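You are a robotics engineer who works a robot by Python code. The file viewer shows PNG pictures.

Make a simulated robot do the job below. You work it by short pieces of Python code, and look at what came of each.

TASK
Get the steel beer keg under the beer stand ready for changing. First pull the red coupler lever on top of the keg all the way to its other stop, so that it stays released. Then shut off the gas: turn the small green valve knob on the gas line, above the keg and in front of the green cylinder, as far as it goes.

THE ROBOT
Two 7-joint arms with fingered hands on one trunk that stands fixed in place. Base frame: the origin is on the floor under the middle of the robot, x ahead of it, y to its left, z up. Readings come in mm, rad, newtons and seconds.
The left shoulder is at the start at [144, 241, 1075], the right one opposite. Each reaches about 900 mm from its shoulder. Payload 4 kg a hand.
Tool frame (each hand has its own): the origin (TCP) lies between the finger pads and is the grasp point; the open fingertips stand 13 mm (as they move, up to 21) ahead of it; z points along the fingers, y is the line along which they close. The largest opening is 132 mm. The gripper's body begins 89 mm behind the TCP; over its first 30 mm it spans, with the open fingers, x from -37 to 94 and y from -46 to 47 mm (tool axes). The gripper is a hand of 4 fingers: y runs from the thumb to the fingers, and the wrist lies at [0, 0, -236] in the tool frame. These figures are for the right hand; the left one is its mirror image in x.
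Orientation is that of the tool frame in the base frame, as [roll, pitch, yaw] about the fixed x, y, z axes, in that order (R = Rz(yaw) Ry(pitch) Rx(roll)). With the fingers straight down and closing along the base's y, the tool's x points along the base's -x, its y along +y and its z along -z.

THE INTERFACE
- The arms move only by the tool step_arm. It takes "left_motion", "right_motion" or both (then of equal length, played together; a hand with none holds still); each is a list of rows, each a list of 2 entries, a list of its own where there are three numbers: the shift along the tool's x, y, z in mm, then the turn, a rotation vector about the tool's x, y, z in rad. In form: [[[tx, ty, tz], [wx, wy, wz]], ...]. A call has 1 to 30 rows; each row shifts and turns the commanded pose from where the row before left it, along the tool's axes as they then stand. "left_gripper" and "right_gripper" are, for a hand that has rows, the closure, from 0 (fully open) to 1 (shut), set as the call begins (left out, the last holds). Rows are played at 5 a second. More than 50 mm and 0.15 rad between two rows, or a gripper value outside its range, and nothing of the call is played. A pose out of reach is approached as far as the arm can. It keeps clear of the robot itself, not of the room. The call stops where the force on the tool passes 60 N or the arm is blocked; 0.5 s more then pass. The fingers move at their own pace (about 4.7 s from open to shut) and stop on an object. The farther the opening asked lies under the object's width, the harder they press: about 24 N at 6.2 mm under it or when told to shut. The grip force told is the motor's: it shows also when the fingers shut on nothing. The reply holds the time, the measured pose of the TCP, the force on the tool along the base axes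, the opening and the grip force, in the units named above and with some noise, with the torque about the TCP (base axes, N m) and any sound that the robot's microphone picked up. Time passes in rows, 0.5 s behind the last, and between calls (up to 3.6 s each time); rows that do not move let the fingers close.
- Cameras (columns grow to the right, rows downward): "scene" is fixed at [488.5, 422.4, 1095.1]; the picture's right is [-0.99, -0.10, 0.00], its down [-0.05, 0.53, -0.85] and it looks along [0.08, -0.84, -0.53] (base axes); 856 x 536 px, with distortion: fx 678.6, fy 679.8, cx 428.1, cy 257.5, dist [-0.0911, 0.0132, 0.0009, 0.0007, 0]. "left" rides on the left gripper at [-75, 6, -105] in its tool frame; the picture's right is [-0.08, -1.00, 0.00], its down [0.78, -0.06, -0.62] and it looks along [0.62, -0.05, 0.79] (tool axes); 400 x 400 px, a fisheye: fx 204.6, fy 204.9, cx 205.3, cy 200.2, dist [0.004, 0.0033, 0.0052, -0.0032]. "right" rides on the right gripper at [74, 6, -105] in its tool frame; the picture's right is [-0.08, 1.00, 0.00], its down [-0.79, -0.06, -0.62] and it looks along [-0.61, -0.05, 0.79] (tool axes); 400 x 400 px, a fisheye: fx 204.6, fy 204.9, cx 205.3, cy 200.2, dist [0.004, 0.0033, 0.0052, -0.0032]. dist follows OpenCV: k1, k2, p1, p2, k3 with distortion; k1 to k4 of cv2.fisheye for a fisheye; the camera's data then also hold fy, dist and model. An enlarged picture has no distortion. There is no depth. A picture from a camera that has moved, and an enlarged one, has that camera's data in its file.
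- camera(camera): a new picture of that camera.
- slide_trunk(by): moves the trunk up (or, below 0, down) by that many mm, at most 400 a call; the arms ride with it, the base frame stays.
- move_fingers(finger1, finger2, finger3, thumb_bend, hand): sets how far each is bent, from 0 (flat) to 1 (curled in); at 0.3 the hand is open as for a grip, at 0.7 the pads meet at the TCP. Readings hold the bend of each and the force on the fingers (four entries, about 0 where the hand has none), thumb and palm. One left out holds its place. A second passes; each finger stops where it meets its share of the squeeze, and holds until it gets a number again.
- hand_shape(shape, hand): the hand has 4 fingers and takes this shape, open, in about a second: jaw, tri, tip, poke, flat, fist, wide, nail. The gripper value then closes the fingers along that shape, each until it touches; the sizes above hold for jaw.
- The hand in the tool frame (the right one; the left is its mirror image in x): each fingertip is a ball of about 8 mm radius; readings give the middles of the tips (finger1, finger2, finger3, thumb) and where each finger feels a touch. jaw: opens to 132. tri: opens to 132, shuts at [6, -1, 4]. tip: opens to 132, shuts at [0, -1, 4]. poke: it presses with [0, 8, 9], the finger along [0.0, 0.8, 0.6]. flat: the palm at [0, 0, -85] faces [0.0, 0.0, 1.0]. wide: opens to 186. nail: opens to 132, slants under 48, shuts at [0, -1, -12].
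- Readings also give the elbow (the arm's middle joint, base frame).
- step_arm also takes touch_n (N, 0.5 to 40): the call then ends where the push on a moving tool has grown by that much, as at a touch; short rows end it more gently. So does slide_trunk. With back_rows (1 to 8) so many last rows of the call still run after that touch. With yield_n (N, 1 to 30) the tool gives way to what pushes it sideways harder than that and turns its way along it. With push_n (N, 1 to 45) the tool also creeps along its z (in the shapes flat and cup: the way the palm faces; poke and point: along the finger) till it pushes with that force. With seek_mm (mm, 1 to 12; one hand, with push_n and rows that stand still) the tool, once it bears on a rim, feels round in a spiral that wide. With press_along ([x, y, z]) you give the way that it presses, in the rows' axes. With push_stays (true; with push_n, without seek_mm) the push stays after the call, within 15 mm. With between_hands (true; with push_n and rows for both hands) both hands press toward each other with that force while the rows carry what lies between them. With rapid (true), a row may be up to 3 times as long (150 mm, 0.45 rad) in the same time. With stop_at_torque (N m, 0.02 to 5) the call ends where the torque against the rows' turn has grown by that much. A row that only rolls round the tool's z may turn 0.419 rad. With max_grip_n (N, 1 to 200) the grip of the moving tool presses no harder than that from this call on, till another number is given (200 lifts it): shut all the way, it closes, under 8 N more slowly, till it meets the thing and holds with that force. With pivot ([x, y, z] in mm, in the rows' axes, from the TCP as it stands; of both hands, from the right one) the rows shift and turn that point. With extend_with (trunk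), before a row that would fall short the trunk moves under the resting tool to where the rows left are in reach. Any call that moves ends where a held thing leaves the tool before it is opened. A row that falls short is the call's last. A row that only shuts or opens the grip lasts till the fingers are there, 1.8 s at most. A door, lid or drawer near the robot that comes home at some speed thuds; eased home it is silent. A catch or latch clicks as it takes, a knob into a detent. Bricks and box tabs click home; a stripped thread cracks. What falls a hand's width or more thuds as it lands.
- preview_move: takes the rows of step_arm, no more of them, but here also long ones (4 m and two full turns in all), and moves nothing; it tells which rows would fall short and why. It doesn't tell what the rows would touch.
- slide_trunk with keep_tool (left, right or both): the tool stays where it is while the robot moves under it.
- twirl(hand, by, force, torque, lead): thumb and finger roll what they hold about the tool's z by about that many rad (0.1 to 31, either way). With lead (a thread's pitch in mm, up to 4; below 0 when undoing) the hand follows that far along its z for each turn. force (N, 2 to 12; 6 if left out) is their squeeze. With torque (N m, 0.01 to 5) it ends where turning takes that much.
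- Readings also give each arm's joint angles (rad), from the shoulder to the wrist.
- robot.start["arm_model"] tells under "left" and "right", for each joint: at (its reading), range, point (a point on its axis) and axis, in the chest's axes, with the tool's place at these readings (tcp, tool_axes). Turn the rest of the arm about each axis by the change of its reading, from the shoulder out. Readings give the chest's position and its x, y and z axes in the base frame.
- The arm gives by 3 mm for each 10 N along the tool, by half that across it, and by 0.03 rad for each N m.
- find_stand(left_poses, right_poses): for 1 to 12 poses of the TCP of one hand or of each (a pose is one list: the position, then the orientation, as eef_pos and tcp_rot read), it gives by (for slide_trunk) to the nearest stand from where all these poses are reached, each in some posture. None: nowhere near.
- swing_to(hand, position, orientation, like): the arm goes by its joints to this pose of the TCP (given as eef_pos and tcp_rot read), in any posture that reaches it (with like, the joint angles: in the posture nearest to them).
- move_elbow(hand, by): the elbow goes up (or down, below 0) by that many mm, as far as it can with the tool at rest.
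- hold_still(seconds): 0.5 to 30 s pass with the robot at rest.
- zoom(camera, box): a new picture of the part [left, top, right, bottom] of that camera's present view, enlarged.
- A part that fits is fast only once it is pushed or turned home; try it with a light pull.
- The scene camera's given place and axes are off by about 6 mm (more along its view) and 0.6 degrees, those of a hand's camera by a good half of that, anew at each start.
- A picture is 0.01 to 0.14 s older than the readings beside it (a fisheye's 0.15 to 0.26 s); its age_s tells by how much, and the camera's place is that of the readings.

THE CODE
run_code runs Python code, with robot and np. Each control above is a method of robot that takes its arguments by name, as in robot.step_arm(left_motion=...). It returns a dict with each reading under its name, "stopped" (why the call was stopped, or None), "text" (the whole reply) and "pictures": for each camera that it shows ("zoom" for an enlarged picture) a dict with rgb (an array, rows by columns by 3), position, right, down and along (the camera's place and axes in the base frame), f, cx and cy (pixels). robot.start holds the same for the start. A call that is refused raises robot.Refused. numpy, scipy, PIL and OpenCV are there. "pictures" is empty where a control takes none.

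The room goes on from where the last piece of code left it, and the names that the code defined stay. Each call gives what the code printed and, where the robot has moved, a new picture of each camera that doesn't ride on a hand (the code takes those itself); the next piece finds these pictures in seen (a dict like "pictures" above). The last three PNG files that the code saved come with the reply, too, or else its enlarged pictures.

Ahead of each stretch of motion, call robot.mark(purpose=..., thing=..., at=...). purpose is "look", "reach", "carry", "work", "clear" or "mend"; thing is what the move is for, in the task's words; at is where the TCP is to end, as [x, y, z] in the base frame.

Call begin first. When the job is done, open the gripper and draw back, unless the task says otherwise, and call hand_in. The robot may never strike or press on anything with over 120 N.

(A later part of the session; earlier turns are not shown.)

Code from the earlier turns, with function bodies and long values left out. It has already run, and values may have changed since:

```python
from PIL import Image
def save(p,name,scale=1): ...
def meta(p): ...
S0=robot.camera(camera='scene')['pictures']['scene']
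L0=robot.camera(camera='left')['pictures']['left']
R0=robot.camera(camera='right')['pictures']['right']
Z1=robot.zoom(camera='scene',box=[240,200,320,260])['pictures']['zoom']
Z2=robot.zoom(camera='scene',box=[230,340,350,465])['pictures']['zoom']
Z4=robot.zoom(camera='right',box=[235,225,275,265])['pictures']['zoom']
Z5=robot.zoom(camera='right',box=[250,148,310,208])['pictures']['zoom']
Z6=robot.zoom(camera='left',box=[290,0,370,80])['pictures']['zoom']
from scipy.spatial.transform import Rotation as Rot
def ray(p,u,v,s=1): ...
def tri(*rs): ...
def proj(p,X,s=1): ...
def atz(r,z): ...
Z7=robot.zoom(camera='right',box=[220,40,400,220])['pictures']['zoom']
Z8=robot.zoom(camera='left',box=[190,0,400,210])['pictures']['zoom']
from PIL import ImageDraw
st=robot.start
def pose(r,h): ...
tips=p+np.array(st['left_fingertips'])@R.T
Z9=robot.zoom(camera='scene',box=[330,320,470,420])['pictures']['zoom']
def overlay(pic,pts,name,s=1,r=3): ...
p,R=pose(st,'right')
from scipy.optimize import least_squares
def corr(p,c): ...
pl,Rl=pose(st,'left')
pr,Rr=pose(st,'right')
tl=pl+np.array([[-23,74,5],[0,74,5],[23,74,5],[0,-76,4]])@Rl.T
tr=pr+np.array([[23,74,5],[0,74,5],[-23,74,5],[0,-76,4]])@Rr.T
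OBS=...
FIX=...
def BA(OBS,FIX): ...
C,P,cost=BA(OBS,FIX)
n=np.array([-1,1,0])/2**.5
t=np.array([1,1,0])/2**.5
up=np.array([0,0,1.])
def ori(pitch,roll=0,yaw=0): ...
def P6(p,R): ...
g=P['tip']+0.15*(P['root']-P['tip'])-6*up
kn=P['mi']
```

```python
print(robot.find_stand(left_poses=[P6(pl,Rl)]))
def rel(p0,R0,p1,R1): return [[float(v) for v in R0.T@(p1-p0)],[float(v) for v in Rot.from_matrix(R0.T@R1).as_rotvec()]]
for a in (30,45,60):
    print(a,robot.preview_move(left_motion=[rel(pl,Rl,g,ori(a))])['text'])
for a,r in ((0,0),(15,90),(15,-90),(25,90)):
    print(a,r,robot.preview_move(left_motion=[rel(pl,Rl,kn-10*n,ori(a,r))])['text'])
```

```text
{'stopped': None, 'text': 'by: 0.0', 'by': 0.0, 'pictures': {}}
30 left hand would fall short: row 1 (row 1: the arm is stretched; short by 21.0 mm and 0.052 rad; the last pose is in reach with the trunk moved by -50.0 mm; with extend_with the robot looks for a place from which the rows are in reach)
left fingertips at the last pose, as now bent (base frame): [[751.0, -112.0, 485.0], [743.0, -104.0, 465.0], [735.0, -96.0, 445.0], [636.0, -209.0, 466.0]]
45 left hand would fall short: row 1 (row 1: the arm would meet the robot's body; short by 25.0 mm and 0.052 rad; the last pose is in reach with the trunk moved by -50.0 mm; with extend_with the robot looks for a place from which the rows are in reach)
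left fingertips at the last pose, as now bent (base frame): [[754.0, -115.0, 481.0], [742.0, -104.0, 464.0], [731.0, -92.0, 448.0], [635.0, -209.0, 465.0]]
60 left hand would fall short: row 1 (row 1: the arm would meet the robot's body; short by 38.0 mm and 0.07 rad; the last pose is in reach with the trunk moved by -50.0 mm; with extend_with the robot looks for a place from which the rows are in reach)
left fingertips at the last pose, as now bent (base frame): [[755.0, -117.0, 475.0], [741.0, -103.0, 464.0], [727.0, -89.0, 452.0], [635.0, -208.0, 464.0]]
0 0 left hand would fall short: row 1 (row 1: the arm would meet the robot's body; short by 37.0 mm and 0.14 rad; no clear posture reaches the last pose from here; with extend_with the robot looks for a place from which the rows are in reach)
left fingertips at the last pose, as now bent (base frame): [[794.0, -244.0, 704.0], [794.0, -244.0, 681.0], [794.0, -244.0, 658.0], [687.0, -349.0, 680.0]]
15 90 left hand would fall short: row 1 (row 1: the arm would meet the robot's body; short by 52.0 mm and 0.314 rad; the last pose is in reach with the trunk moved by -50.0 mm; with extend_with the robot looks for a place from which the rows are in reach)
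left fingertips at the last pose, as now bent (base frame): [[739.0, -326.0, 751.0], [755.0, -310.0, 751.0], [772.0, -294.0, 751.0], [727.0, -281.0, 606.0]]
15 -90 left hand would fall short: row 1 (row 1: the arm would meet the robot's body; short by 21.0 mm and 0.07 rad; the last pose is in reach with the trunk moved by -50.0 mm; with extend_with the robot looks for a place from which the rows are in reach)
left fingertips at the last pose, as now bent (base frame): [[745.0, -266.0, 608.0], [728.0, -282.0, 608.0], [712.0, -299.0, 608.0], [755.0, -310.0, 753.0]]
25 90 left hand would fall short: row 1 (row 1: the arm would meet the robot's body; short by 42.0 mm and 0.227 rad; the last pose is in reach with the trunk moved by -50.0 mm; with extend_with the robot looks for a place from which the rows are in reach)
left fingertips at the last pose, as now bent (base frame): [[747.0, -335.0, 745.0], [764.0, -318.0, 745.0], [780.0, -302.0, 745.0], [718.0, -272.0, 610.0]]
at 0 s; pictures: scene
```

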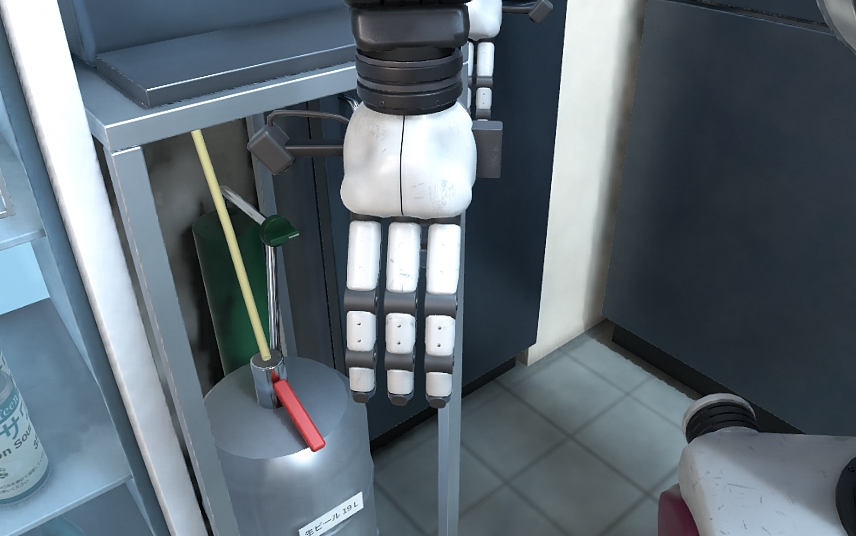

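```python
for b in (0,30,60,100,150):
    print('lever',b,[robot.find_stand(left_poses=[P6(g-b*ori(a)[:,2],ori(a))])['by'] for a in (30,45)],
      'knob',[robot.find_stand(left_poses=[P6(kn-10*n-b*ori(a)[:,2],ori(a,r))])['by'] for a,r in ((5,-90),(5,0),(5,90),(20,-90))])
def c_(pic,k): return corr(pic,C[k])
def plane_hit(r,p0,nn): o,d=r; return o+d*((p0-o)@nn)/(d@nn)
def loc(X): X=np.array(X)-np.r_[P['top'][:2],0]; return np.stack([X@n,X@t,X@up],-1)
# hose: plane from scene camera, rays from right camera
o,d1=ray(c_(S0,'s'),532,712,2);_,d2=ray(c_(S0,'s'),392,266,2)
for uv in [(541,410),(542,480),(540,540),(530,610),(516,675)]:
    X=plane_hit(ray(c_(R0,'r'),*uv,2),o,np.cross(d1,d2));print('hose',X,loc(X))
for k in P: print(k,loc(P[k]))
print('legL',loc([738,10,0]))
for uv in [(185,135),(377,265)]: print('cab',atz(ray(R0,*uv,2),80))
for uv in [(1072,688),(925,775),(742,880)]: print('cab',atz(ray(c_(S0,'s'),*uv,2),80))
for nm,uv in [('top corner upper',(212,253)),('top corner lower',(224,304)),('leg top right',(280,293)),('edge lower',(712,178)),('edge upper',(710,123)),('R corner',(935,125)),('legR l',(878,1000)),('legR r',(918,1000))]:
    X=plane_hit(ray(c_(S0,'s'),*uv,2),P['top']+200*n,n);print(nm,X,loc(X))
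```

```text
lever 0 [None, None] knob [None, None, None, None]
lever 30 [None, None] knob [None, None, None, 0.0]
lever 60 [0.0, 0.0] knob [0.0, 0.0, 0.0, 0.0]
lever 100 [0.0, 0.0] knob [0.0, 0.0, 0.0, 0.0]
lever 150 [0.0, 0.0] knob [0.0, 0.0, 0.0, 0.0]
hose [ 765.363 -231.942  547.121] [ -5.805  -0.138 547.121]
hose [ 787.104 -250.046  641.178] [-33.979   2.434 641.178]
hose [ 803.164 -263.913  708.561] [-55.141   3.984 708.561]
hose [ 822.236 -283.046  777.298] [-82.155   3.941 777.298]
hose [ 839.989 -301.756  837.471] [-107.939    3.264  837.471]
legR [ 186.744 -157.24   -14.014]
mi [-19.688 -62.465 681.685]
mo [-19.941 -77.007 681.555]
root [ 27.805  -0.409 511.668]
tip [118.329  -0.397 468.001]
top [  0.      0.    532.368]
legL [184.623 151.592   0.   ]
cab [ 367.067 -839.077   80.   ]
cab [ 730.054 -465.749   80.   ]
cab [ 358.704 -866.545   80.   ]
cab [ 524.479 -697.678   80.   ]
cab [ 698.237 -524.104   80.   ]
top corner upper [737.043  30.79  947.066] [200.    165.615 947.066]
top corner lower [737.138  30.884 928.966] [200.    165.75  928.966]
leg top right [723.665  17.412 927.733] [200.    146.696 927.733]
edge lower [ 596.991 -109.262  930.476] [200.    -32.447 930.476]
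edge upper [ 596.665 -109.588  953.129] [200.    -32.909 953.129]
R corner [ 510.237 -196.016  930.803] [ 200.    -155.136  930.803]
legR l [ 531.078 -175.175  349.98 ] [ 200.    -125.662  349.98 ]
legR r [ 505.102 -201.151  320.936] [ 200.    -162.399  320.936]
at 0 s; pictures: scene
```

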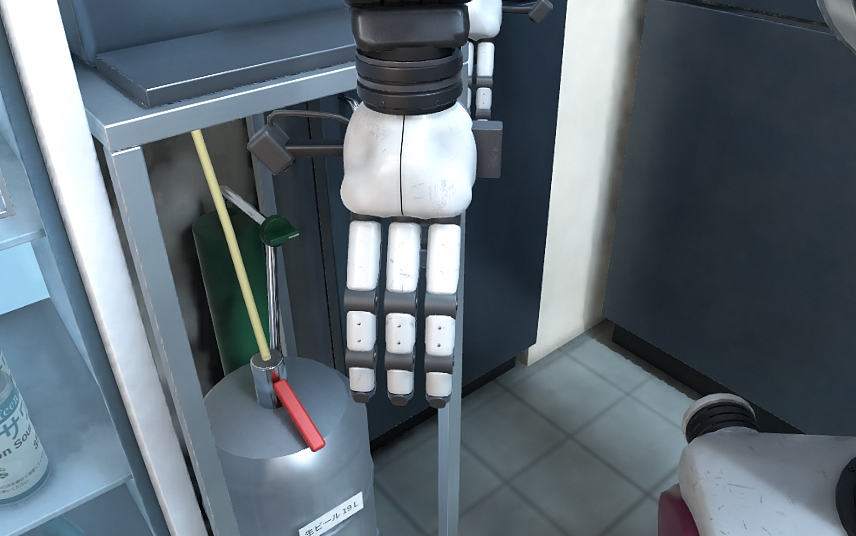

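```python
robot.mark(purpose='reach',thing='red coupler lever',at=[528,57,762])
r=robot.slide_trunk(by=-70)
print(r['text'])
```

```text
clock: 1.5
left_eef_pos: [527.7, 57.1, 762.9]
left_tcp_rot: [-3.137, -0.001, -3.14]
left_contact_force: [0.2, 0.6, 0.0]
left_wrist_torque: [0.04, 0.02, -0.01]
left_finger_gap: 131.8
left_grip_force: 0.0
left_shape: jaw
left_bend: [0.3, 0.3, 0.3, 0.3]
left_finger forces: [0.0, 0.1, 0.0, 0.1, 0.0, 0.0]
left_fingertips: [[-22.5, 74.7, 4.9], [0.3, 73.7, 4.9], [22.9, 73.3, 5.3], [-0.3, -75.7, 4.1]]
left_joint angles: [2.669, 0.367, 1.054, 2.105, 1.834, 1.077, -0.017]
left_elbow: [492.6, 338.0, 1140.4]
right_eef_pos: [516.9, -373.2, 756.2]
right_tcp_rot: [-3.14, 0.005, 3.14]
right_contact_force: [0.0, -0.6, 0.2]
right_wrist_torque: [0.0, -0.02, 0.0]
right_finger_gap: 131.8
right_grip_force: 0.1
right_shape: jaw
right_bend: [0.3, 0.3, 0.3, 0.3]
right_finger forces: [0.1, 0.0, 0.0, 0.1, 0.1, 0.0]
right_fingertips: [[23.4, 74.3, 5.2], [-0.2, 74.2, 5.2], [-23.1, 73.6, 4.8], [0.5, -74.8, 4.7]]
right_joint angles: [2.96, -0.297, -0.693, 2.227, 1.15, -0.735, -2.967]
right_elbow: [451.6, -159.8, 1216.1]
trunk travel left (down, up): [-23.0, 328.0]
chest position: [179.5, -0.8, 1011.7]
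chest axes: [[0.82, 0.0001, -0.5724], [-0.0001, 1.0, 0.0], [0.5724, 0.0001, 0.82]]
at 1 s; pictures: scene
```

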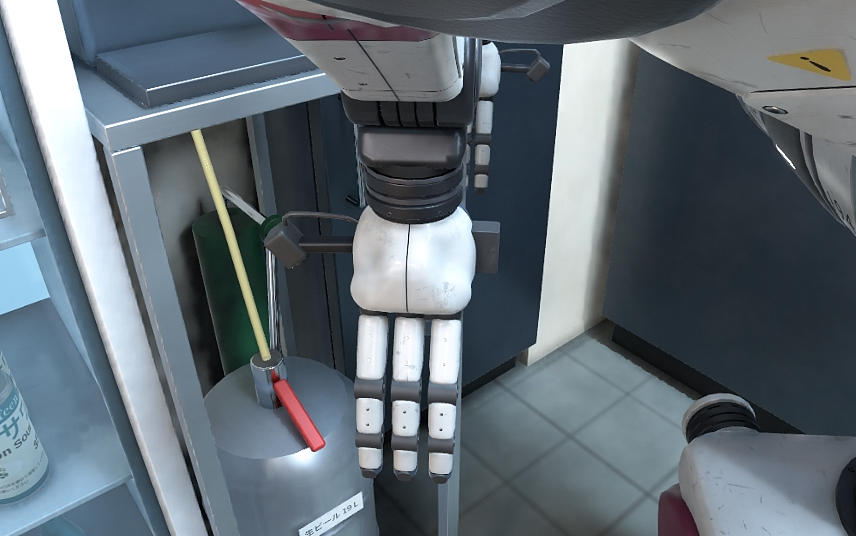

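```python
last=r
O=np.r_[P['top'][:2],0]
def W(a,b,c): return O+a*n+b*t+c*up
def ease(N): 
    s=np.linspace(0,1,N+1)[1:]; return 0.5*(1-np.cos(np.pi*s))*0.7+0.3*s
def line(p0,R0,p1,R1,N,e=True):
    rv=Rot.from_matrix(R0.T@R1).as_rotvec()
    return [(p0+(p1-p0)*s,R0@Rot.from_rotvec(rv*s).as_matrix()) for s in (ease(N) if e else np.linspace(0,1,N+1)[1:])]
def rows(p0,R0,ps):
    out=[]
    for p,R in ps: out.append(rel(p0,R0,p,R));p0,R0=p,R
    return out
def show(r,h='left'):
    p,R=pose(r,h)
    print('stopped:',r['stopped'],'| t',r['clock']);print('pos',p,'loc',loc(p))
    for k in ('tcp_rot','contact_force','wrist_torque','finger_gap','grip_force','finger forces','fingertips','joint angles','elbow'): print(' ',k,r[h+'_'+k])
    for k in r:
        if not k.startswith(('left_','right_','chest')) and k not in('text','pictures','stopped','clock'): print(' ',k,r[k])
        if k.startswith(h) and k not in st: print(' ',k,r[k])
p0,R0_=pose(last,'left')
RL=ori(40); pre=g-70*RL[:,2]
ps=[(pre,RL),(g,RL),(W(110,0,510),RL),(W(90,0,565),RL),(W(40,0,590),RL),(W(120,0,650),RL),(W(80,-57,681),ori(0,-90)),(W(-28,-57,681),ori(0,-90)),(W(-28,-57,681),ori(0,0)),(W(-28,-57,681),ori(0,90))]
print(robot.preview_move(left_motion=rows(p0,R0_,ps))['text'])
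R1=robot.camera(camera='right')['pictures']['right'];save(R1,'a.png',2)
L1=robot.camera(camera='left')['pictures']['left']
Z10=robot.zoom(camera='left',box=[290,0,399,100])['pictures']['zoom'];save(Z10,'b.png',2)
Z11=robot.zoom(camera='scene',box=[330,400,470,490])['pictures']['zoom'];overlay(c_(Z11,'s'),p0+np.array(last['left_fingertips'])@R0_.T,'c.png')
pose11=(p0,R0_)
```

```text
every row is in reach
left fingertips at the last pose, as now bent (base frame): [[729.0, -308.0, 752.0], [745.0, -292.0, 753.0], [761.0, -276.0, 753.0], [745.0, -290.0, 603.0]]
at 1 s; pictures: scene, a.png, b.png, c.png
```

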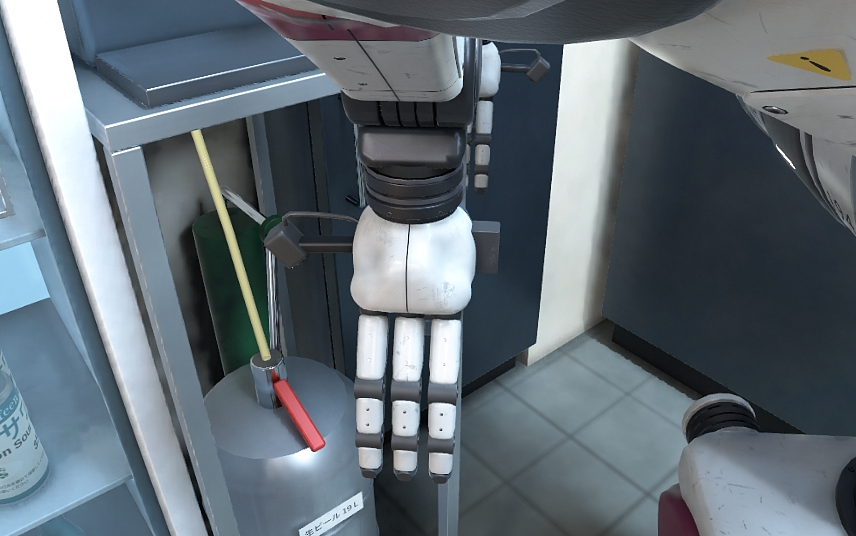

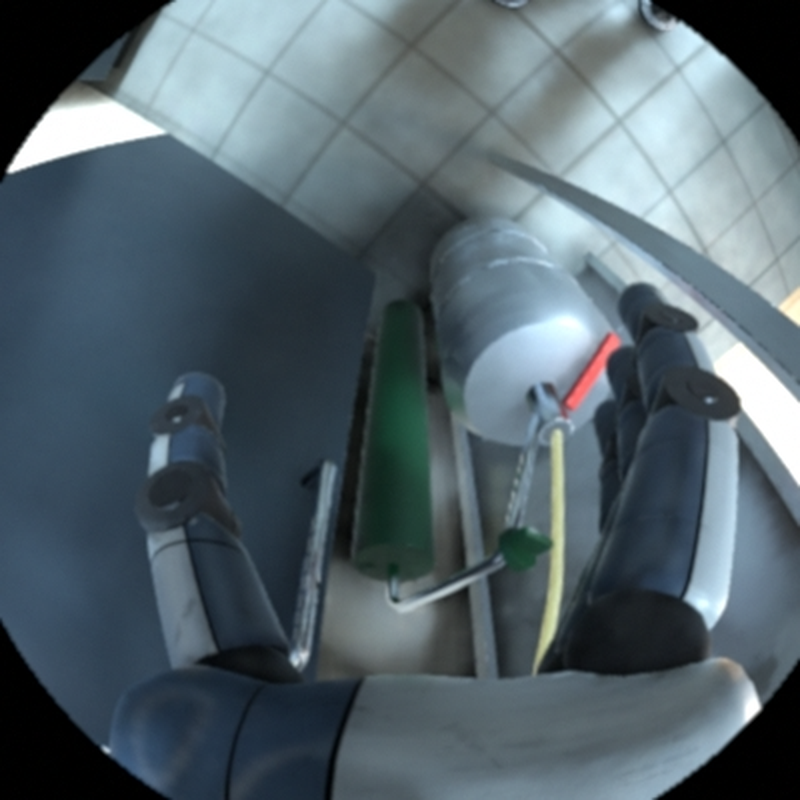

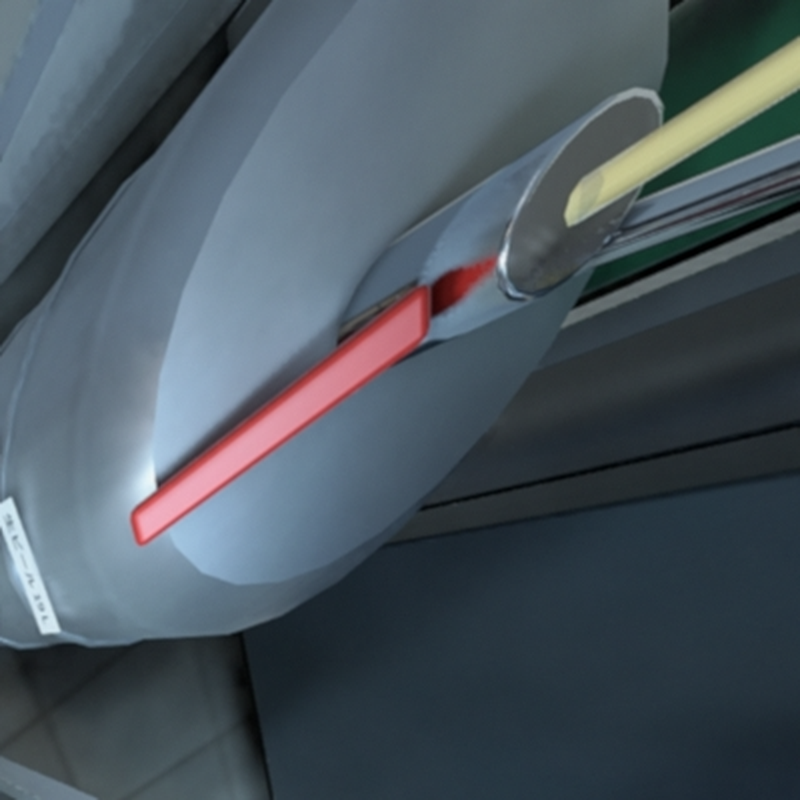

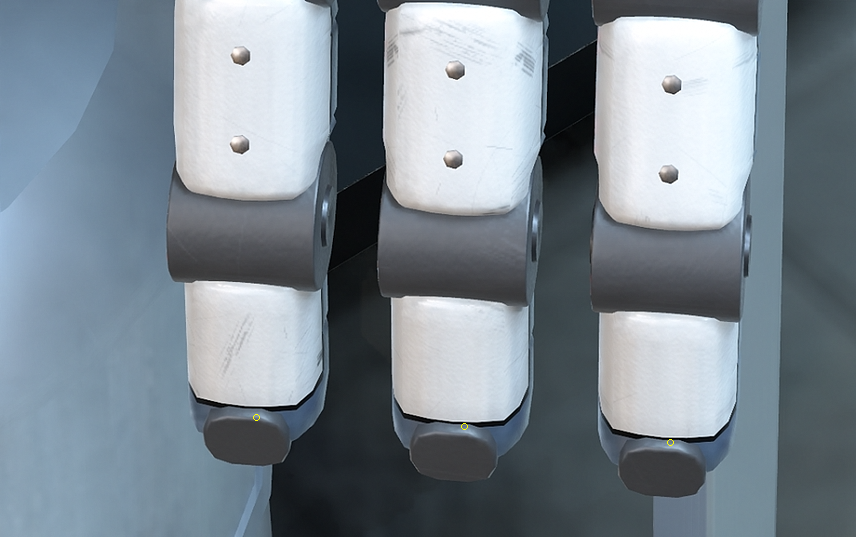

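```python
pre=g-55*RL[:,2]
m=rows(p0,R0_,line(p0,R0_,pre,RL,14))
pv=robot.preview_move(left_motion=m)['text'];print(pv)
assert pv.startswith('every')
robot.mark(purpose='reach',thing='red coupler lever',at=[float(v) for v in pre])
last=robot.step_arm(left_motion=m,left_gripper=0.6);show(last)
L2=robot.camera(camera='left')['pictures']['left']
overlay(c_(L2,'l'),np.array([P[k] for k in ('top','tip','root','mi','mo')]),'a.png',2)
```

```text
every row is in reach
left fingertips at the last pose, as now bent (base frame): [[724.0, -84.0, 517.0], [713.0, -74.0, 499.0], [703.0, -63.0, 482.0], [607.0, -179.0, 499.0]]
stopped: None | t 4.7
pos [ 658.8 -122.4  502.6] loc [147.005   1.968 502.6  ]
  tcp_rot [3.129, 0.869, 2.347]
  contact_force [0.4, 0.2, -0.2]
  wrist_torque [-0.01, -0.01, 0.0]
  finger_gap 52.5
  grip_force 0.0
  finger forces [0.0, 0.0, 0.1, 0.0, 0.0, 0.0]
  fingertips [[-22.9, 33.6, 5.1], [0.1, 33.9, 5.2], [22.9, 33.7, 4.8], [-0.1, -36.3, 4.2]]
  joint angles [1.866, 0.045, 0.85, 1.443, -0.068, 0.642, 0.335]
  elbow [517.5, 232.8, 874.2]
  left joints allow a turn about the tool's z of [1.222, -4.712]
  left joints allow a turn about the tool's z of [1.222, -4.712]
  trunk travel left (down, up) [-23.0, 328.0]
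at 5 s; pictures: scene, a.png
```

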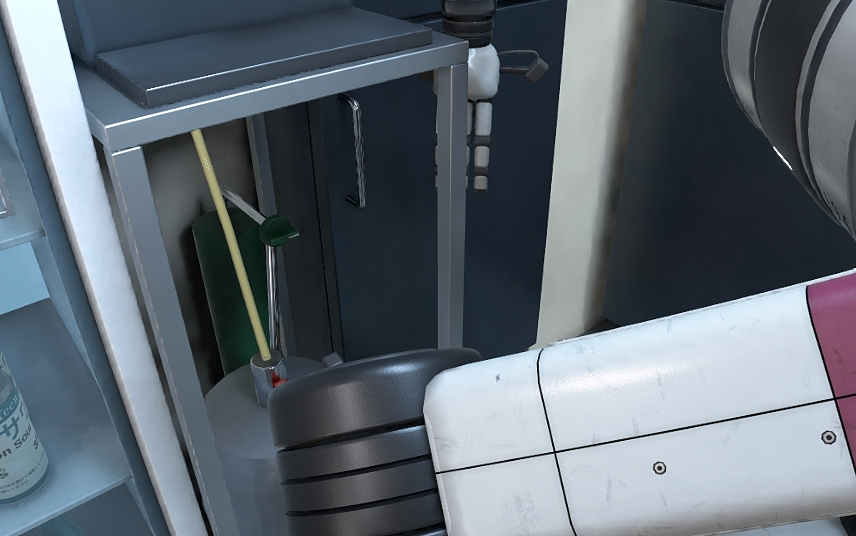

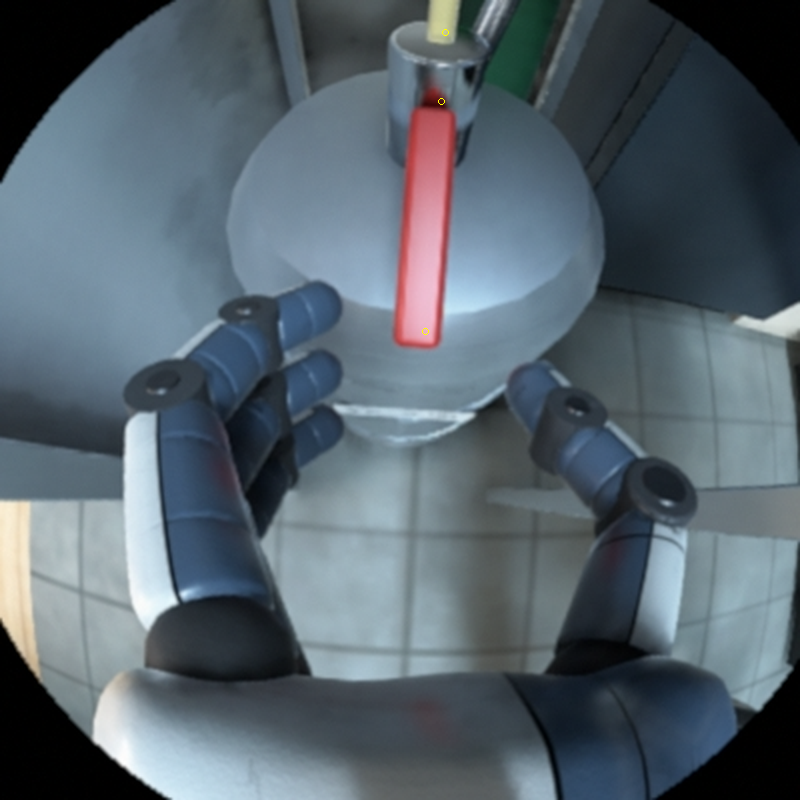

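```python
st2=last
p2,R2=pose(last,'left');tips2=p2+np.array(last['left_fingertips'])@R2.T
pts=np.r_[np.array([P[k] for k in ('top','tip','root')]),tips2]
Z12=robot.zoom(camera='left',box=[140,95,290,245])['pictures']['zoom'];overlay(c_(Z12,'l'),pts,'a.png',2)
Z13=robot.zoom(camera='left',box=[180,0,260,80])['pictures']['zoom'];overlay(c_(Z13,'l'),pts,'b.png',2)
Z14=robot.zoom(camera='right',box=[255,135,345,225])['pictures']['zoom'];overlay(c_(Z14,'r'),pts,'c.png',2)
```

```text
at 5 s; pictures: a.png, b.png, c.png
```

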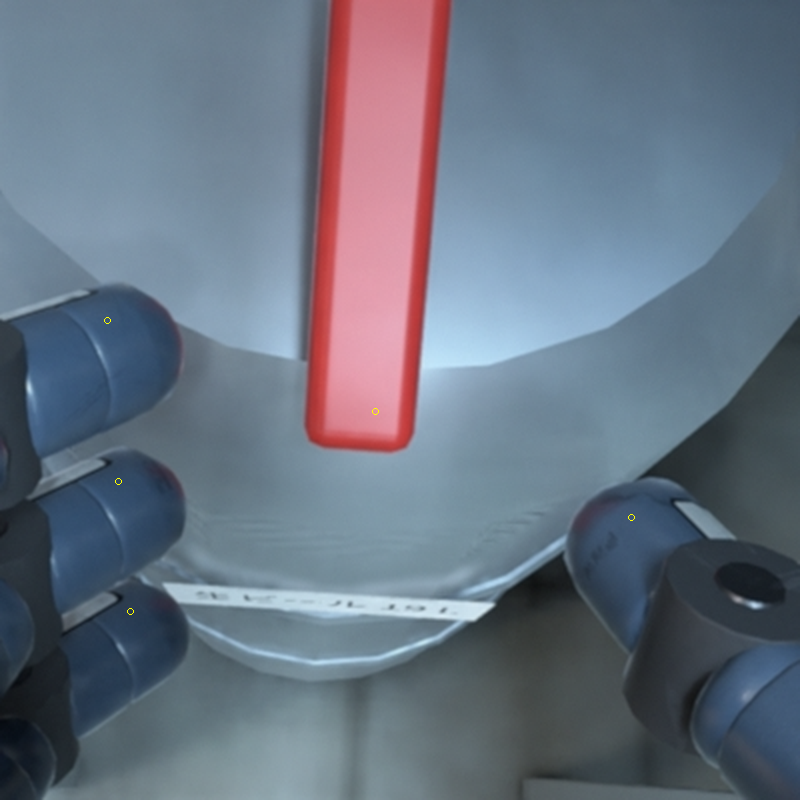

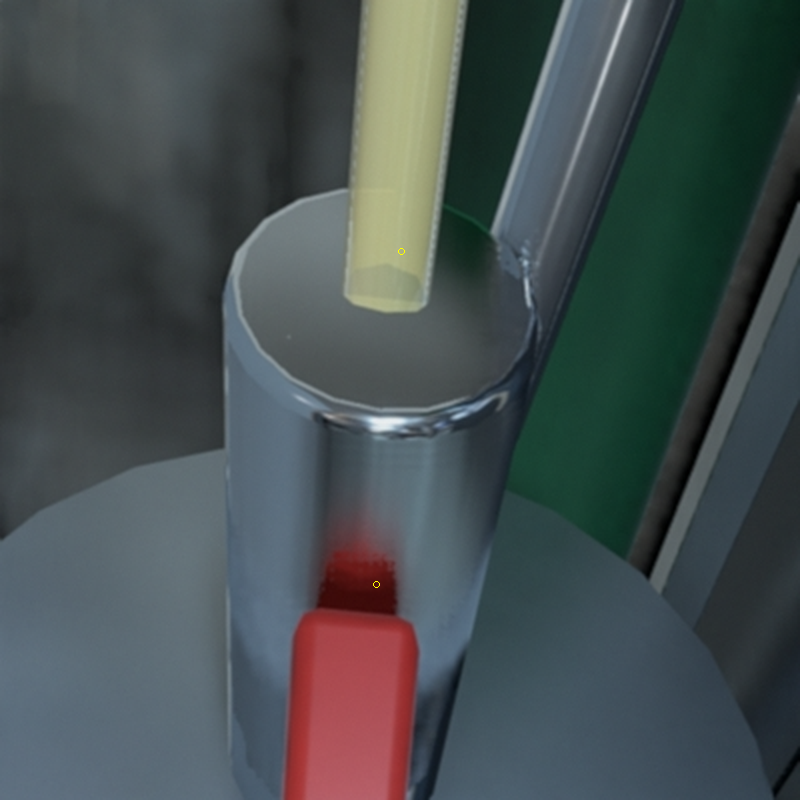

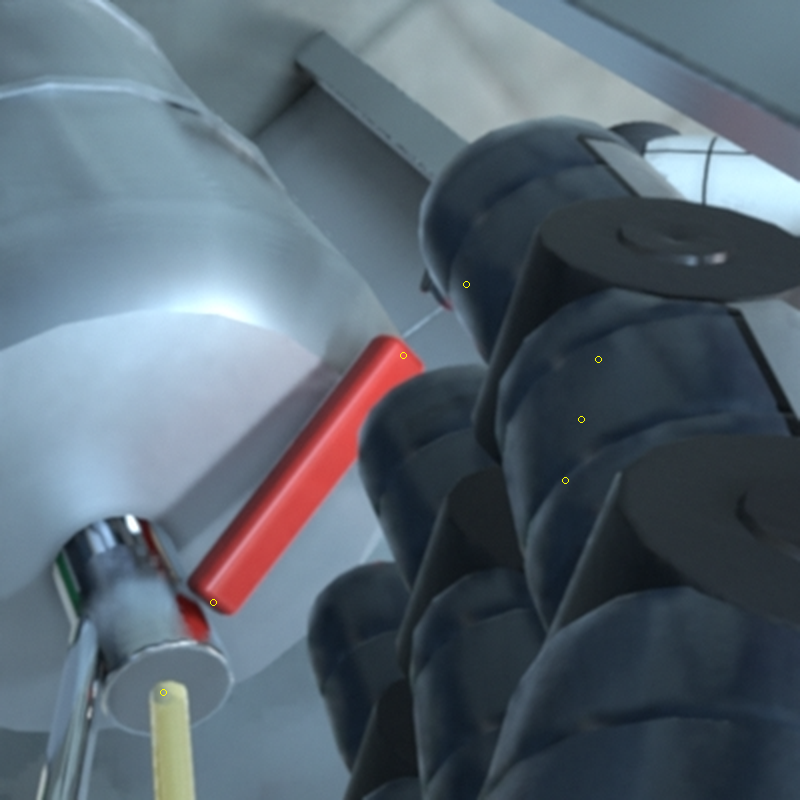

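```python
OBS2=OBS+[('top','l',Z13,386,288,2,.5),('root','l',Z13,356,620,2,.7),('tip','l',Z12,360,437,2,.7),
('top','r',Z14,169,692,2,.8),('root','r',Z14,217,601,2,1),('tip','r',Z14,405,353,2,1),
('top','l',Z10,583,200,2,.8),('root','l',Z10,424,313,2,1),('tip','l',Z10,139,528,2,1)]
FIX2=FIX[:3]+FIX[5:]+[(tips2[0],'l',Z12,120,347,2,.8),(tips2[1],'l',Z12,130,503,2,.8),(tips2[2],'l',Z12,138,628,2,.8),(tips2[3],'l',Z12,630,540,2,1.5)]
C,P,cost=BA(OBS2,FIX2);print(cost)
for k in C: print(k,C[k][:3],np.degrees(C[k][3:]))
for k in P: print(k,P[k],loc(P[k]))
u=P['tip']-P['root'];Ln=np.linalg.norm(u);u/=Ln;nv=np.cross(t,u);nv*=np.sign(nv[2]);print(Ln,np.degrees(np.arcsin(u[2])))
for uv in [(307,400),(417,400)]: print('edge',loc(plane_hit(ray(c_(Z12,'l'),*uv,2),P['tip']-3*nv,nv)))
# side face seen from the right camera
for uv in [(279,518),(556,145),(305,525),(585,143)]:
    X=plane_hit(ray(c_(Z5,'r'),*uv,2),P['tip']-9*t,t);print('side',loc(X),(X-P['root'])@u,(X-P['root'])@nv)
# keg top height
print('coupler foot',loc(plane_hit(ray(c_(Z2,'s'),385,286),P['top'],t)),loc(plane_hit(ray(c_(Z2,'s'),366,119),P['top'],t)))
```

```text
32.01669369146755
s [ 7.308 -4.534 -7.994] [ 0.656 -0.34  -0.012]
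l [-2.791 -2.756 -0.177] [-0.324 -0.083 -0.205]
r [ 0.327 -0.658  2.185] [0.023 0.177 0.107]
legR [ 519.728 -203.571   -8.552] [ 186.681 -156.745   -8.552]
mi [ 732.691 -283.96   681.863] [-20.75  -63.001 681.863]
mo [ 722.586 -294.464  681.687] [-21.032 -77.574 681.687]
root [ 742.832 -205.199  511.905] [ 27.771  -0.138 511.905]
tip [ 678.357 -141.339  468.518] [118.518  -0.573 468.518]
top [ 762.567 -224.739  533.22 ] [  0.     0.   533.22]
100.5863633317376 -25.55260178295011
edge [112.528   9.522 468.056]
edge [111.274 -10.058 468.656]
side [ 23.732  -9.573 508.595] -2.176238697451698 -4.727940532736611
side [113.786  -9.573 463.581] 98.48512409725099 -6.4950882059809185
side [ 28.167  -9.573 516.279] -1.4889765688670145 4.117545258337532
side [118.312  -9.573 469.949] 99.8219999810348 1.2024613511311226
coupler foot [ 15.182  -0.    458.497] [ 21.365  -0.    531.922]
at 5 s; pictures: none, as the robot has not moved
```

```python
O=np.r_[P['top'][:2],0]
rim=[(c_(Z2,'s'),(673,232),1),(c_(Z2,'s'),(640,345),1),(c_(Z2,'s'),(440,488),1),(c_(Z2,'s'),(267,507),1),(c_(Z2,'s'),(187,492),1),(c_(Z2,'s'),(460,71),1),
(c_(Z5,'r'),(210,100),2),(c_(Z5,'r'),(85,125),2),(c_(Z5,'r'),(578,365),2),(c_(Z5,'r'),(470,172),2),
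(c_(Z12,'l'),(490,365),2),(c_(Z12,'l'),(608,328),2),(c_(Z12,'l'),(705,266),2),(c_(Z12,'l'),(228,346),2)]
for z in (445,450,455,460,465,470):
    print(z,np.array([np.linalg.norm(loc(atz(ray(p,*uv,s),z))[:2]) for p,uv,s in rim]).round(1))
# coupler foot
for p,uv,s in [(c_(Z2,'s'),(355,294),1),(c_(Z5,'r'),(170,425),2),(c_(Z14,'r'),(100,517),2)]:
    print([ (z,round(np.linalg.norm(loc(atz(ray(p,*uv,s),z))[:2]),1)) for z in (455,460,465,470)])
# keg radius from silhouette
for p,uv,s in [(c_(Z2,'s'),(757,293),1),(c_(Z2,'s'),(768,470),1)]:
    o,d=ray(p,*uv,s);k=((O-o)[:2]@d[:2])/(d[:2]@d[:2]);print(loc(o+k*d),np.linalg.norm(loc(o+k*d)[:2]))
```

```text
445 [ 99.9  94.2  90.9  90.7  92.  110.2  95.   94.5 101.8  96.8  96.8  97.7  99.   96.6]
450 [ 99.5  96.5  95.5  94.9  95.4 104.4  97.3  97.2  99.9  97.3  98.7  99.   99.5  98.7]
455 [ 99.3  98.9 100.2  99.1  99.   98.7  99.6  99.8  98.2  98.  100.6 100.4 100.  100.7]
460 [ 99.4 101.6 104.8 103.4 102.6  93.1 102.  102.4  96.6  98.8 102.6 101.9 100.7 102.8]
465 [ 99.9 104.4 109.5 107.8 106.3  87.5 104.4 105.1  95.2  99.7 104.6 103.4 101.6 104.9]
470 [100.6 107.5 114.2 112.2 110.2  82.  106.8 107.7  93.9 100.7 106.6 105.  102.6 107. ]
[(455, np.float64(11.8)), (460, np.float64(16.9)), (465, np.float64(22.2)), (470, np.float64(27.5))]
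[(455, np.float64(15.3)), (460, np.float64(18.7)), (465, np.float64(22.1)), (470, np.float64(25.5))]
[(455, np.float64(15.8)), (460, np.float64(19.9)), (465, np.float64(24.1)), (470, np.float64(28.2))]
[  65.816 -106.371  428.34 ] 125.08569229662403
[  65.544 -106.068  344.675] 124.68574385919163
at 5 s; pictures: none, as the robot has not moved
```

```python
H=np.array([24.5,507.5]);a0=np.radians(-25.5);rg=85
RL=ori(50)
def lever_tcp(a,r=rg): return W(H[0]+r*np.cos(a),0.7,H[1]+r*np.sin(a))-4.7*RL[:,2]
g=lever_tcp(a0);print(loc(g))
p0,R0_=pose(last,'left')
m=rows(p0,R0_,line(p0,R0_,g,RL,8))
pv=robot.preview_move(left_motion=m+rows(g,RL,[(lever_tcp(np.radians(a)),RL) for a in range(-15,90,10)]))['text'];print(pv)
assert pv.startswith('every')
robot.mark(purpose='reach',thing='red coupler lever',at=[float(v) for v in g])
last=robot.step_arm(left_motion=m,left_gripper=0.72,touch_n=6);show(last)
p2,R2=pose(last,'left');print(loc(p2+np.array(last['left_fingertips'])@R2.T))
Z15=robot.zoom(camera='left',box=[140,95,290,245])['pictures']['zoom'];save(Z15,'a.png',2)
Z16=robot.zoom(camera='right',box=[270,145,340,215])['pictures']['zoom'];save(Z16,'b.png',2)
```

```text
[104.241   0.7   474.507]
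every row is in reach
left fingertips at the last pose, as now bent (base frame): [[777.0, -191.0, 606.0], [764.0, -179.0, 591.0], [752.0, -166.0, 577.0], [714.0, -228.0, 592.0]]
stopped: None | t 7.4
pos [ 689.4 -152.3  474.5] loc [102.959  -0.515 474.5  ]
  tcp_rot [-3.135, 0.701, 2.358]
  contact_force [1.0, -0.4, 0.3]
  wrist_torque [0.06, 0.02, 0.02]
  finger_gap 37.0
  grip_force 0.0
  finger forces [0.0, 0.0, 0.0, 0.1, 0.0, 0.1]
  fingertips [[-23.2, 26.3, 5.3], [0.5, 26.2, 4.4], [23.3, 26.2, 4.6], [0.0, -27.9, 3.6]]
  joint angles [1.927, -0.195, 0.675, 1.124, 0.375, 0.374, 0.222]
  elbow [514.0, 154.8, 893.3]
  left joints allow a turn about the tool's z of [0.349, -4.712]
  left joints allow a turn about the tool's z of [0.349, -4.712]
  trunk travel left (down, up) [-23.0, 328.0]
[[ 81.747  25.788 485.281]
 [100.439  25.66  470.683]
 [117.734  25.628 455.825]
 [100.705 -28.434 471.89 ]]
at 7 s; pictures: scene, a.png, b.png
```

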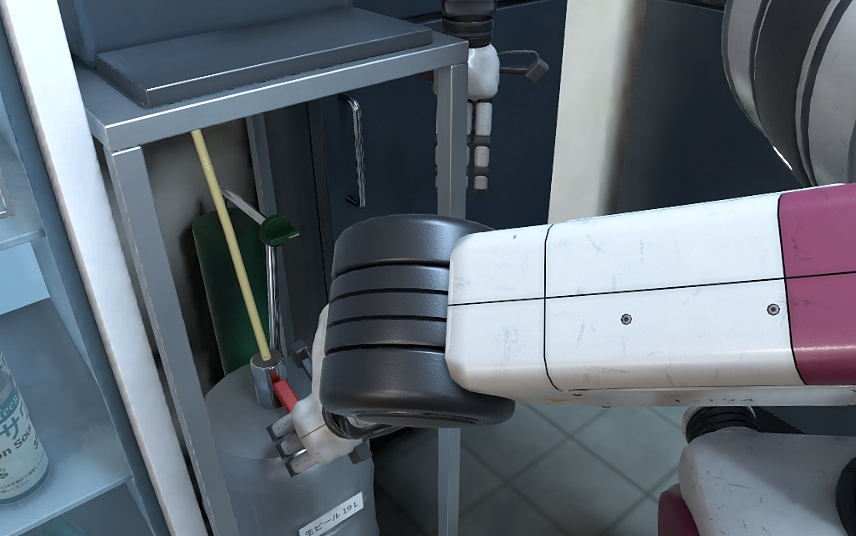

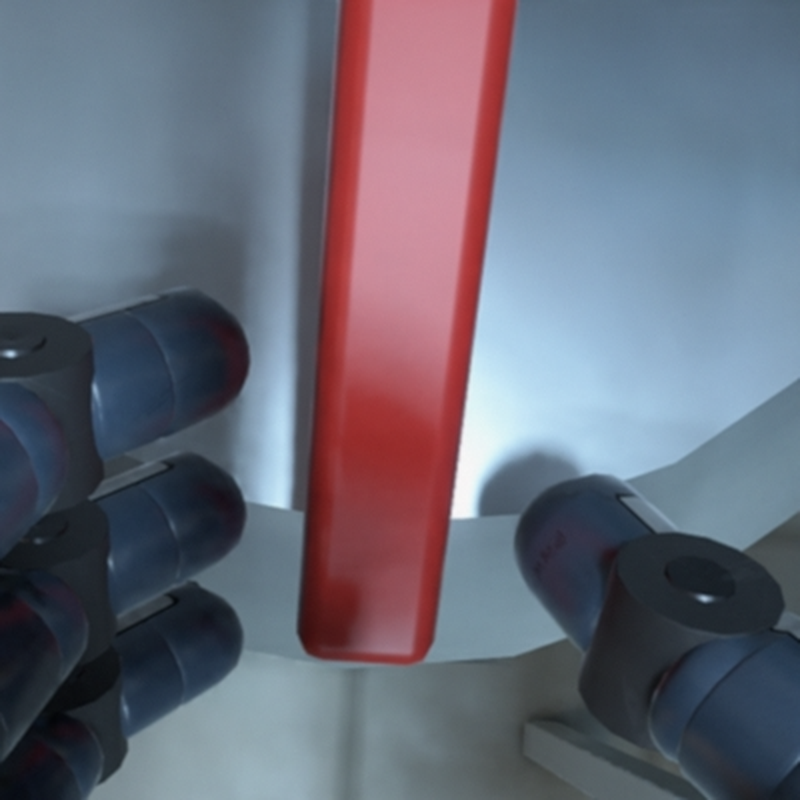

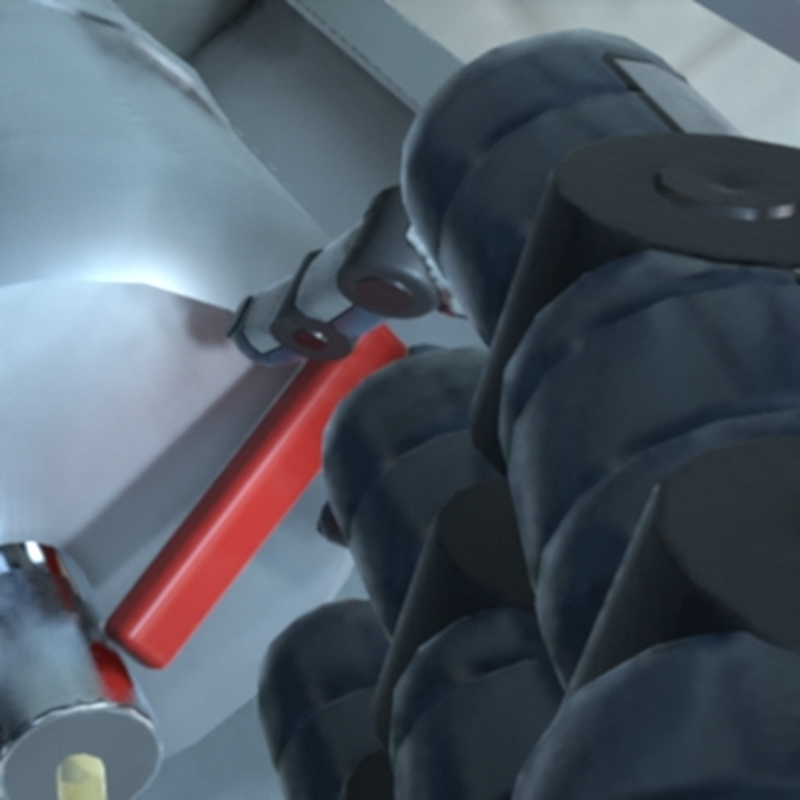

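```python
X,e=tri(ray(c_(Z15,'l'),364,650,2),ray(c_(Z12,'l'),360,437,2),ray(c_(Z14,'r'),405,353,2));print(loc(X),e)
print('thumb in right cam',proj(c_(Z16,'r'),p2+np.array(last['left_fingertips'])[3]@R2.T,2))
assert np.linalg.norm(X-P['tip'])<4
robot.mark(purpose='reach',thing='red coupler lever',at=[float(v) for v in g])
Z_=[[0,0,0],[0,0,0]]
last=robot.step_arm(left_motion=[Z_],left_gripper=0.93);show(last)
Z17=robot.zoom(camera='left',box=[140,95,290,245])['pictures']['zoom'];save(Z17,'a.png',2)
Z18=robot.zoom(camera='right',box=[270,145,340,215])['pictures']['zoom'];save(Z18,'b.png',2)
```

```text
[118.709  -0.592 467.943] [0.367 0.303 0.216]
thumb in right cam [[265.331 326.311]]
stopped: None | t 8.7
pos [ 689.5 -152.7  474. ] loc [102.606  -0.727 474.   ]
  tcp_rot [-3.136, 0.703, 2.362]
  contact_force [0.5, -0.8, 0.1]
  wrist_torque [0.02, 0.01, 0.04]
  finger_gap 18.2
  grip_force 23.7
  finger forces [6.2, 7.1, 6.4, 0.1, 20.1, 0.0]
  fingertips [[-22.8, 15.9, 3.9], [0.2, 16.2, 5.1], [23.0, 16.3, 3.6], [1.3, -15.8, 2.1]]
  joint angles [1.925, -0.199, 0.674, 1.122, 0.377, 0.377, 0.222]
  elbow [512.3, 154.3, 894.2]
  left_mean force [0.57, -0.13, -0.09]
  left_touch [[-23.0, 9.2, 5.4], [-0.3, 9.8, 5.4], [20.7, 10.0, 4.4], [-0.7, -9.7, 2.6]]
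  left joints allow a turn about the tool's z of [0.349, -4.712]
  left joints allow a turn about the tool's z of [0.349, -4.712]
  trunk travel left (down, up) [-23.0, 328.0]
at 9 s; pictures: scene, a.png, b.png
```

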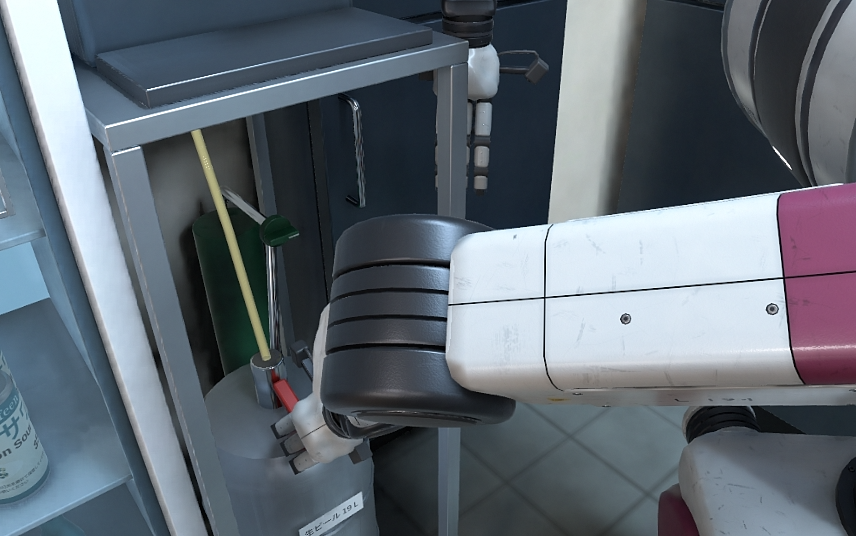

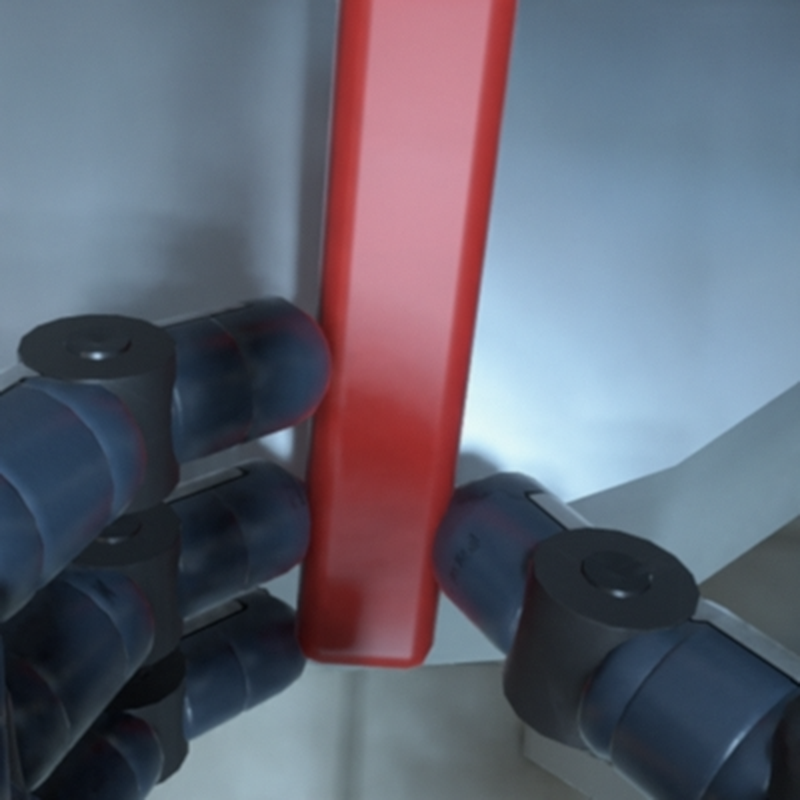

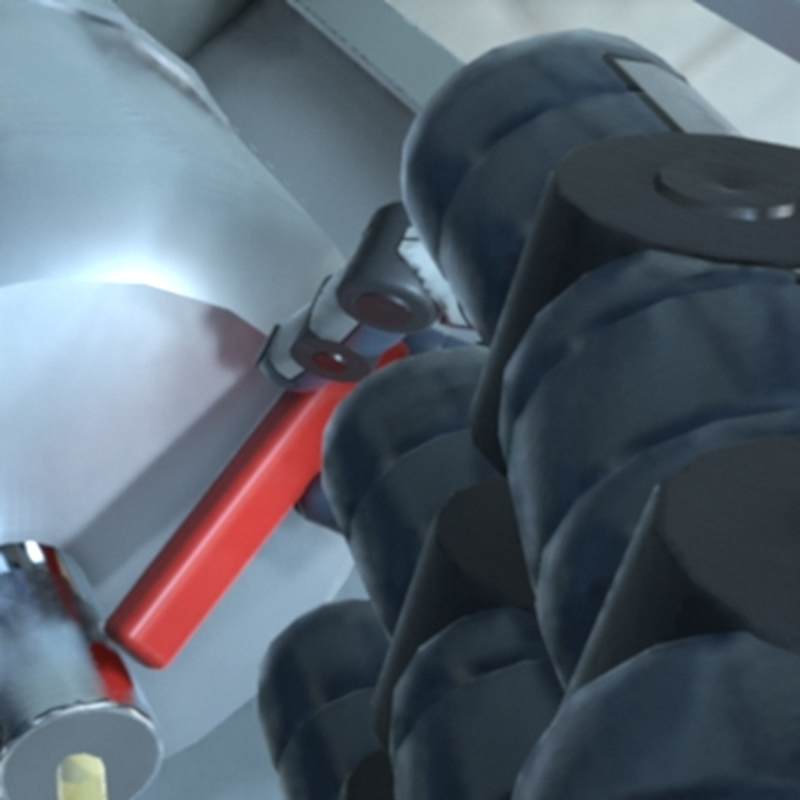

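```python
p0,R0_=pose(last,'left')
off=p0-lever_tcp(a0);Rg=R0_
angs=np.radians(np.linspace(-25.5,15,11)[1:])
ps=[(lever_tcp(a)+off,Rg) for a in angs]
robot.mark(purpose='work',thing='red coupler lever',at=[float(v) for v in ps[-1][0]])
last=robot.step_arm(left_motion=rows(p0,R0_,ps),touch_n=16);show(last)
L3=robot.camera(camera='left')['pictures']['left'];save(L3,'a.png',2)
Z18=robot.zoom(camera='right',box=[255,150,345,240])['pictures']['zoom'];save(Z18,'b.png',2)
```

```text
stopped: stopped in row 9 (left hand): the force on the tool changed by as much as was asked; the commanded pose now lies on the row's line, as far along as the tool got | t 11.3
pos [ 682.2 -149.1  511.9] loc [110.313  -3.343 511.9  ]
  tcp_rot [-3.133, 0.703, 2.361]
  contact_force [-1.5, -4.8, -1.2]
  wrist_torque [-0.04, -0.1, -0.07]
  finger_gap 14.1
  grip_force 24.0
  finger forces [0.1, 9.8, 6.8, 0.0, 19.1, 0.0]
  fingertips [[-22.5, 4.2, 1.7], [-0.8, 17.5, 4.8], [23.2, 12.2, 4.2], [0.0, -13.8, 2.2]]
  joint angles [2.033, -0.155, 0.702, 1.295, 0.391, 0.438, 0.237]
  elbow [525.2, 168.8, 929.2]
  left_touch [None, [0.5, 12.7, 5.0], [19.4, 12.9, -2.3], [0.4, -7.6, 2.2]]
  left joints allow a turn about the tool's z of [0.524, -4.712]
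  left joints allow a turn about the tool's z of [0.524, -4.712]
  trunk travel left (down, up) [-23.0, 328.0]
  stopped in row 9 (left hand) the force on the tool changed by as much as was asked; the commanded pose now lies on the row's line, as far along as the tool got
at 11 s; pictures: scene, a.png, b.png
```

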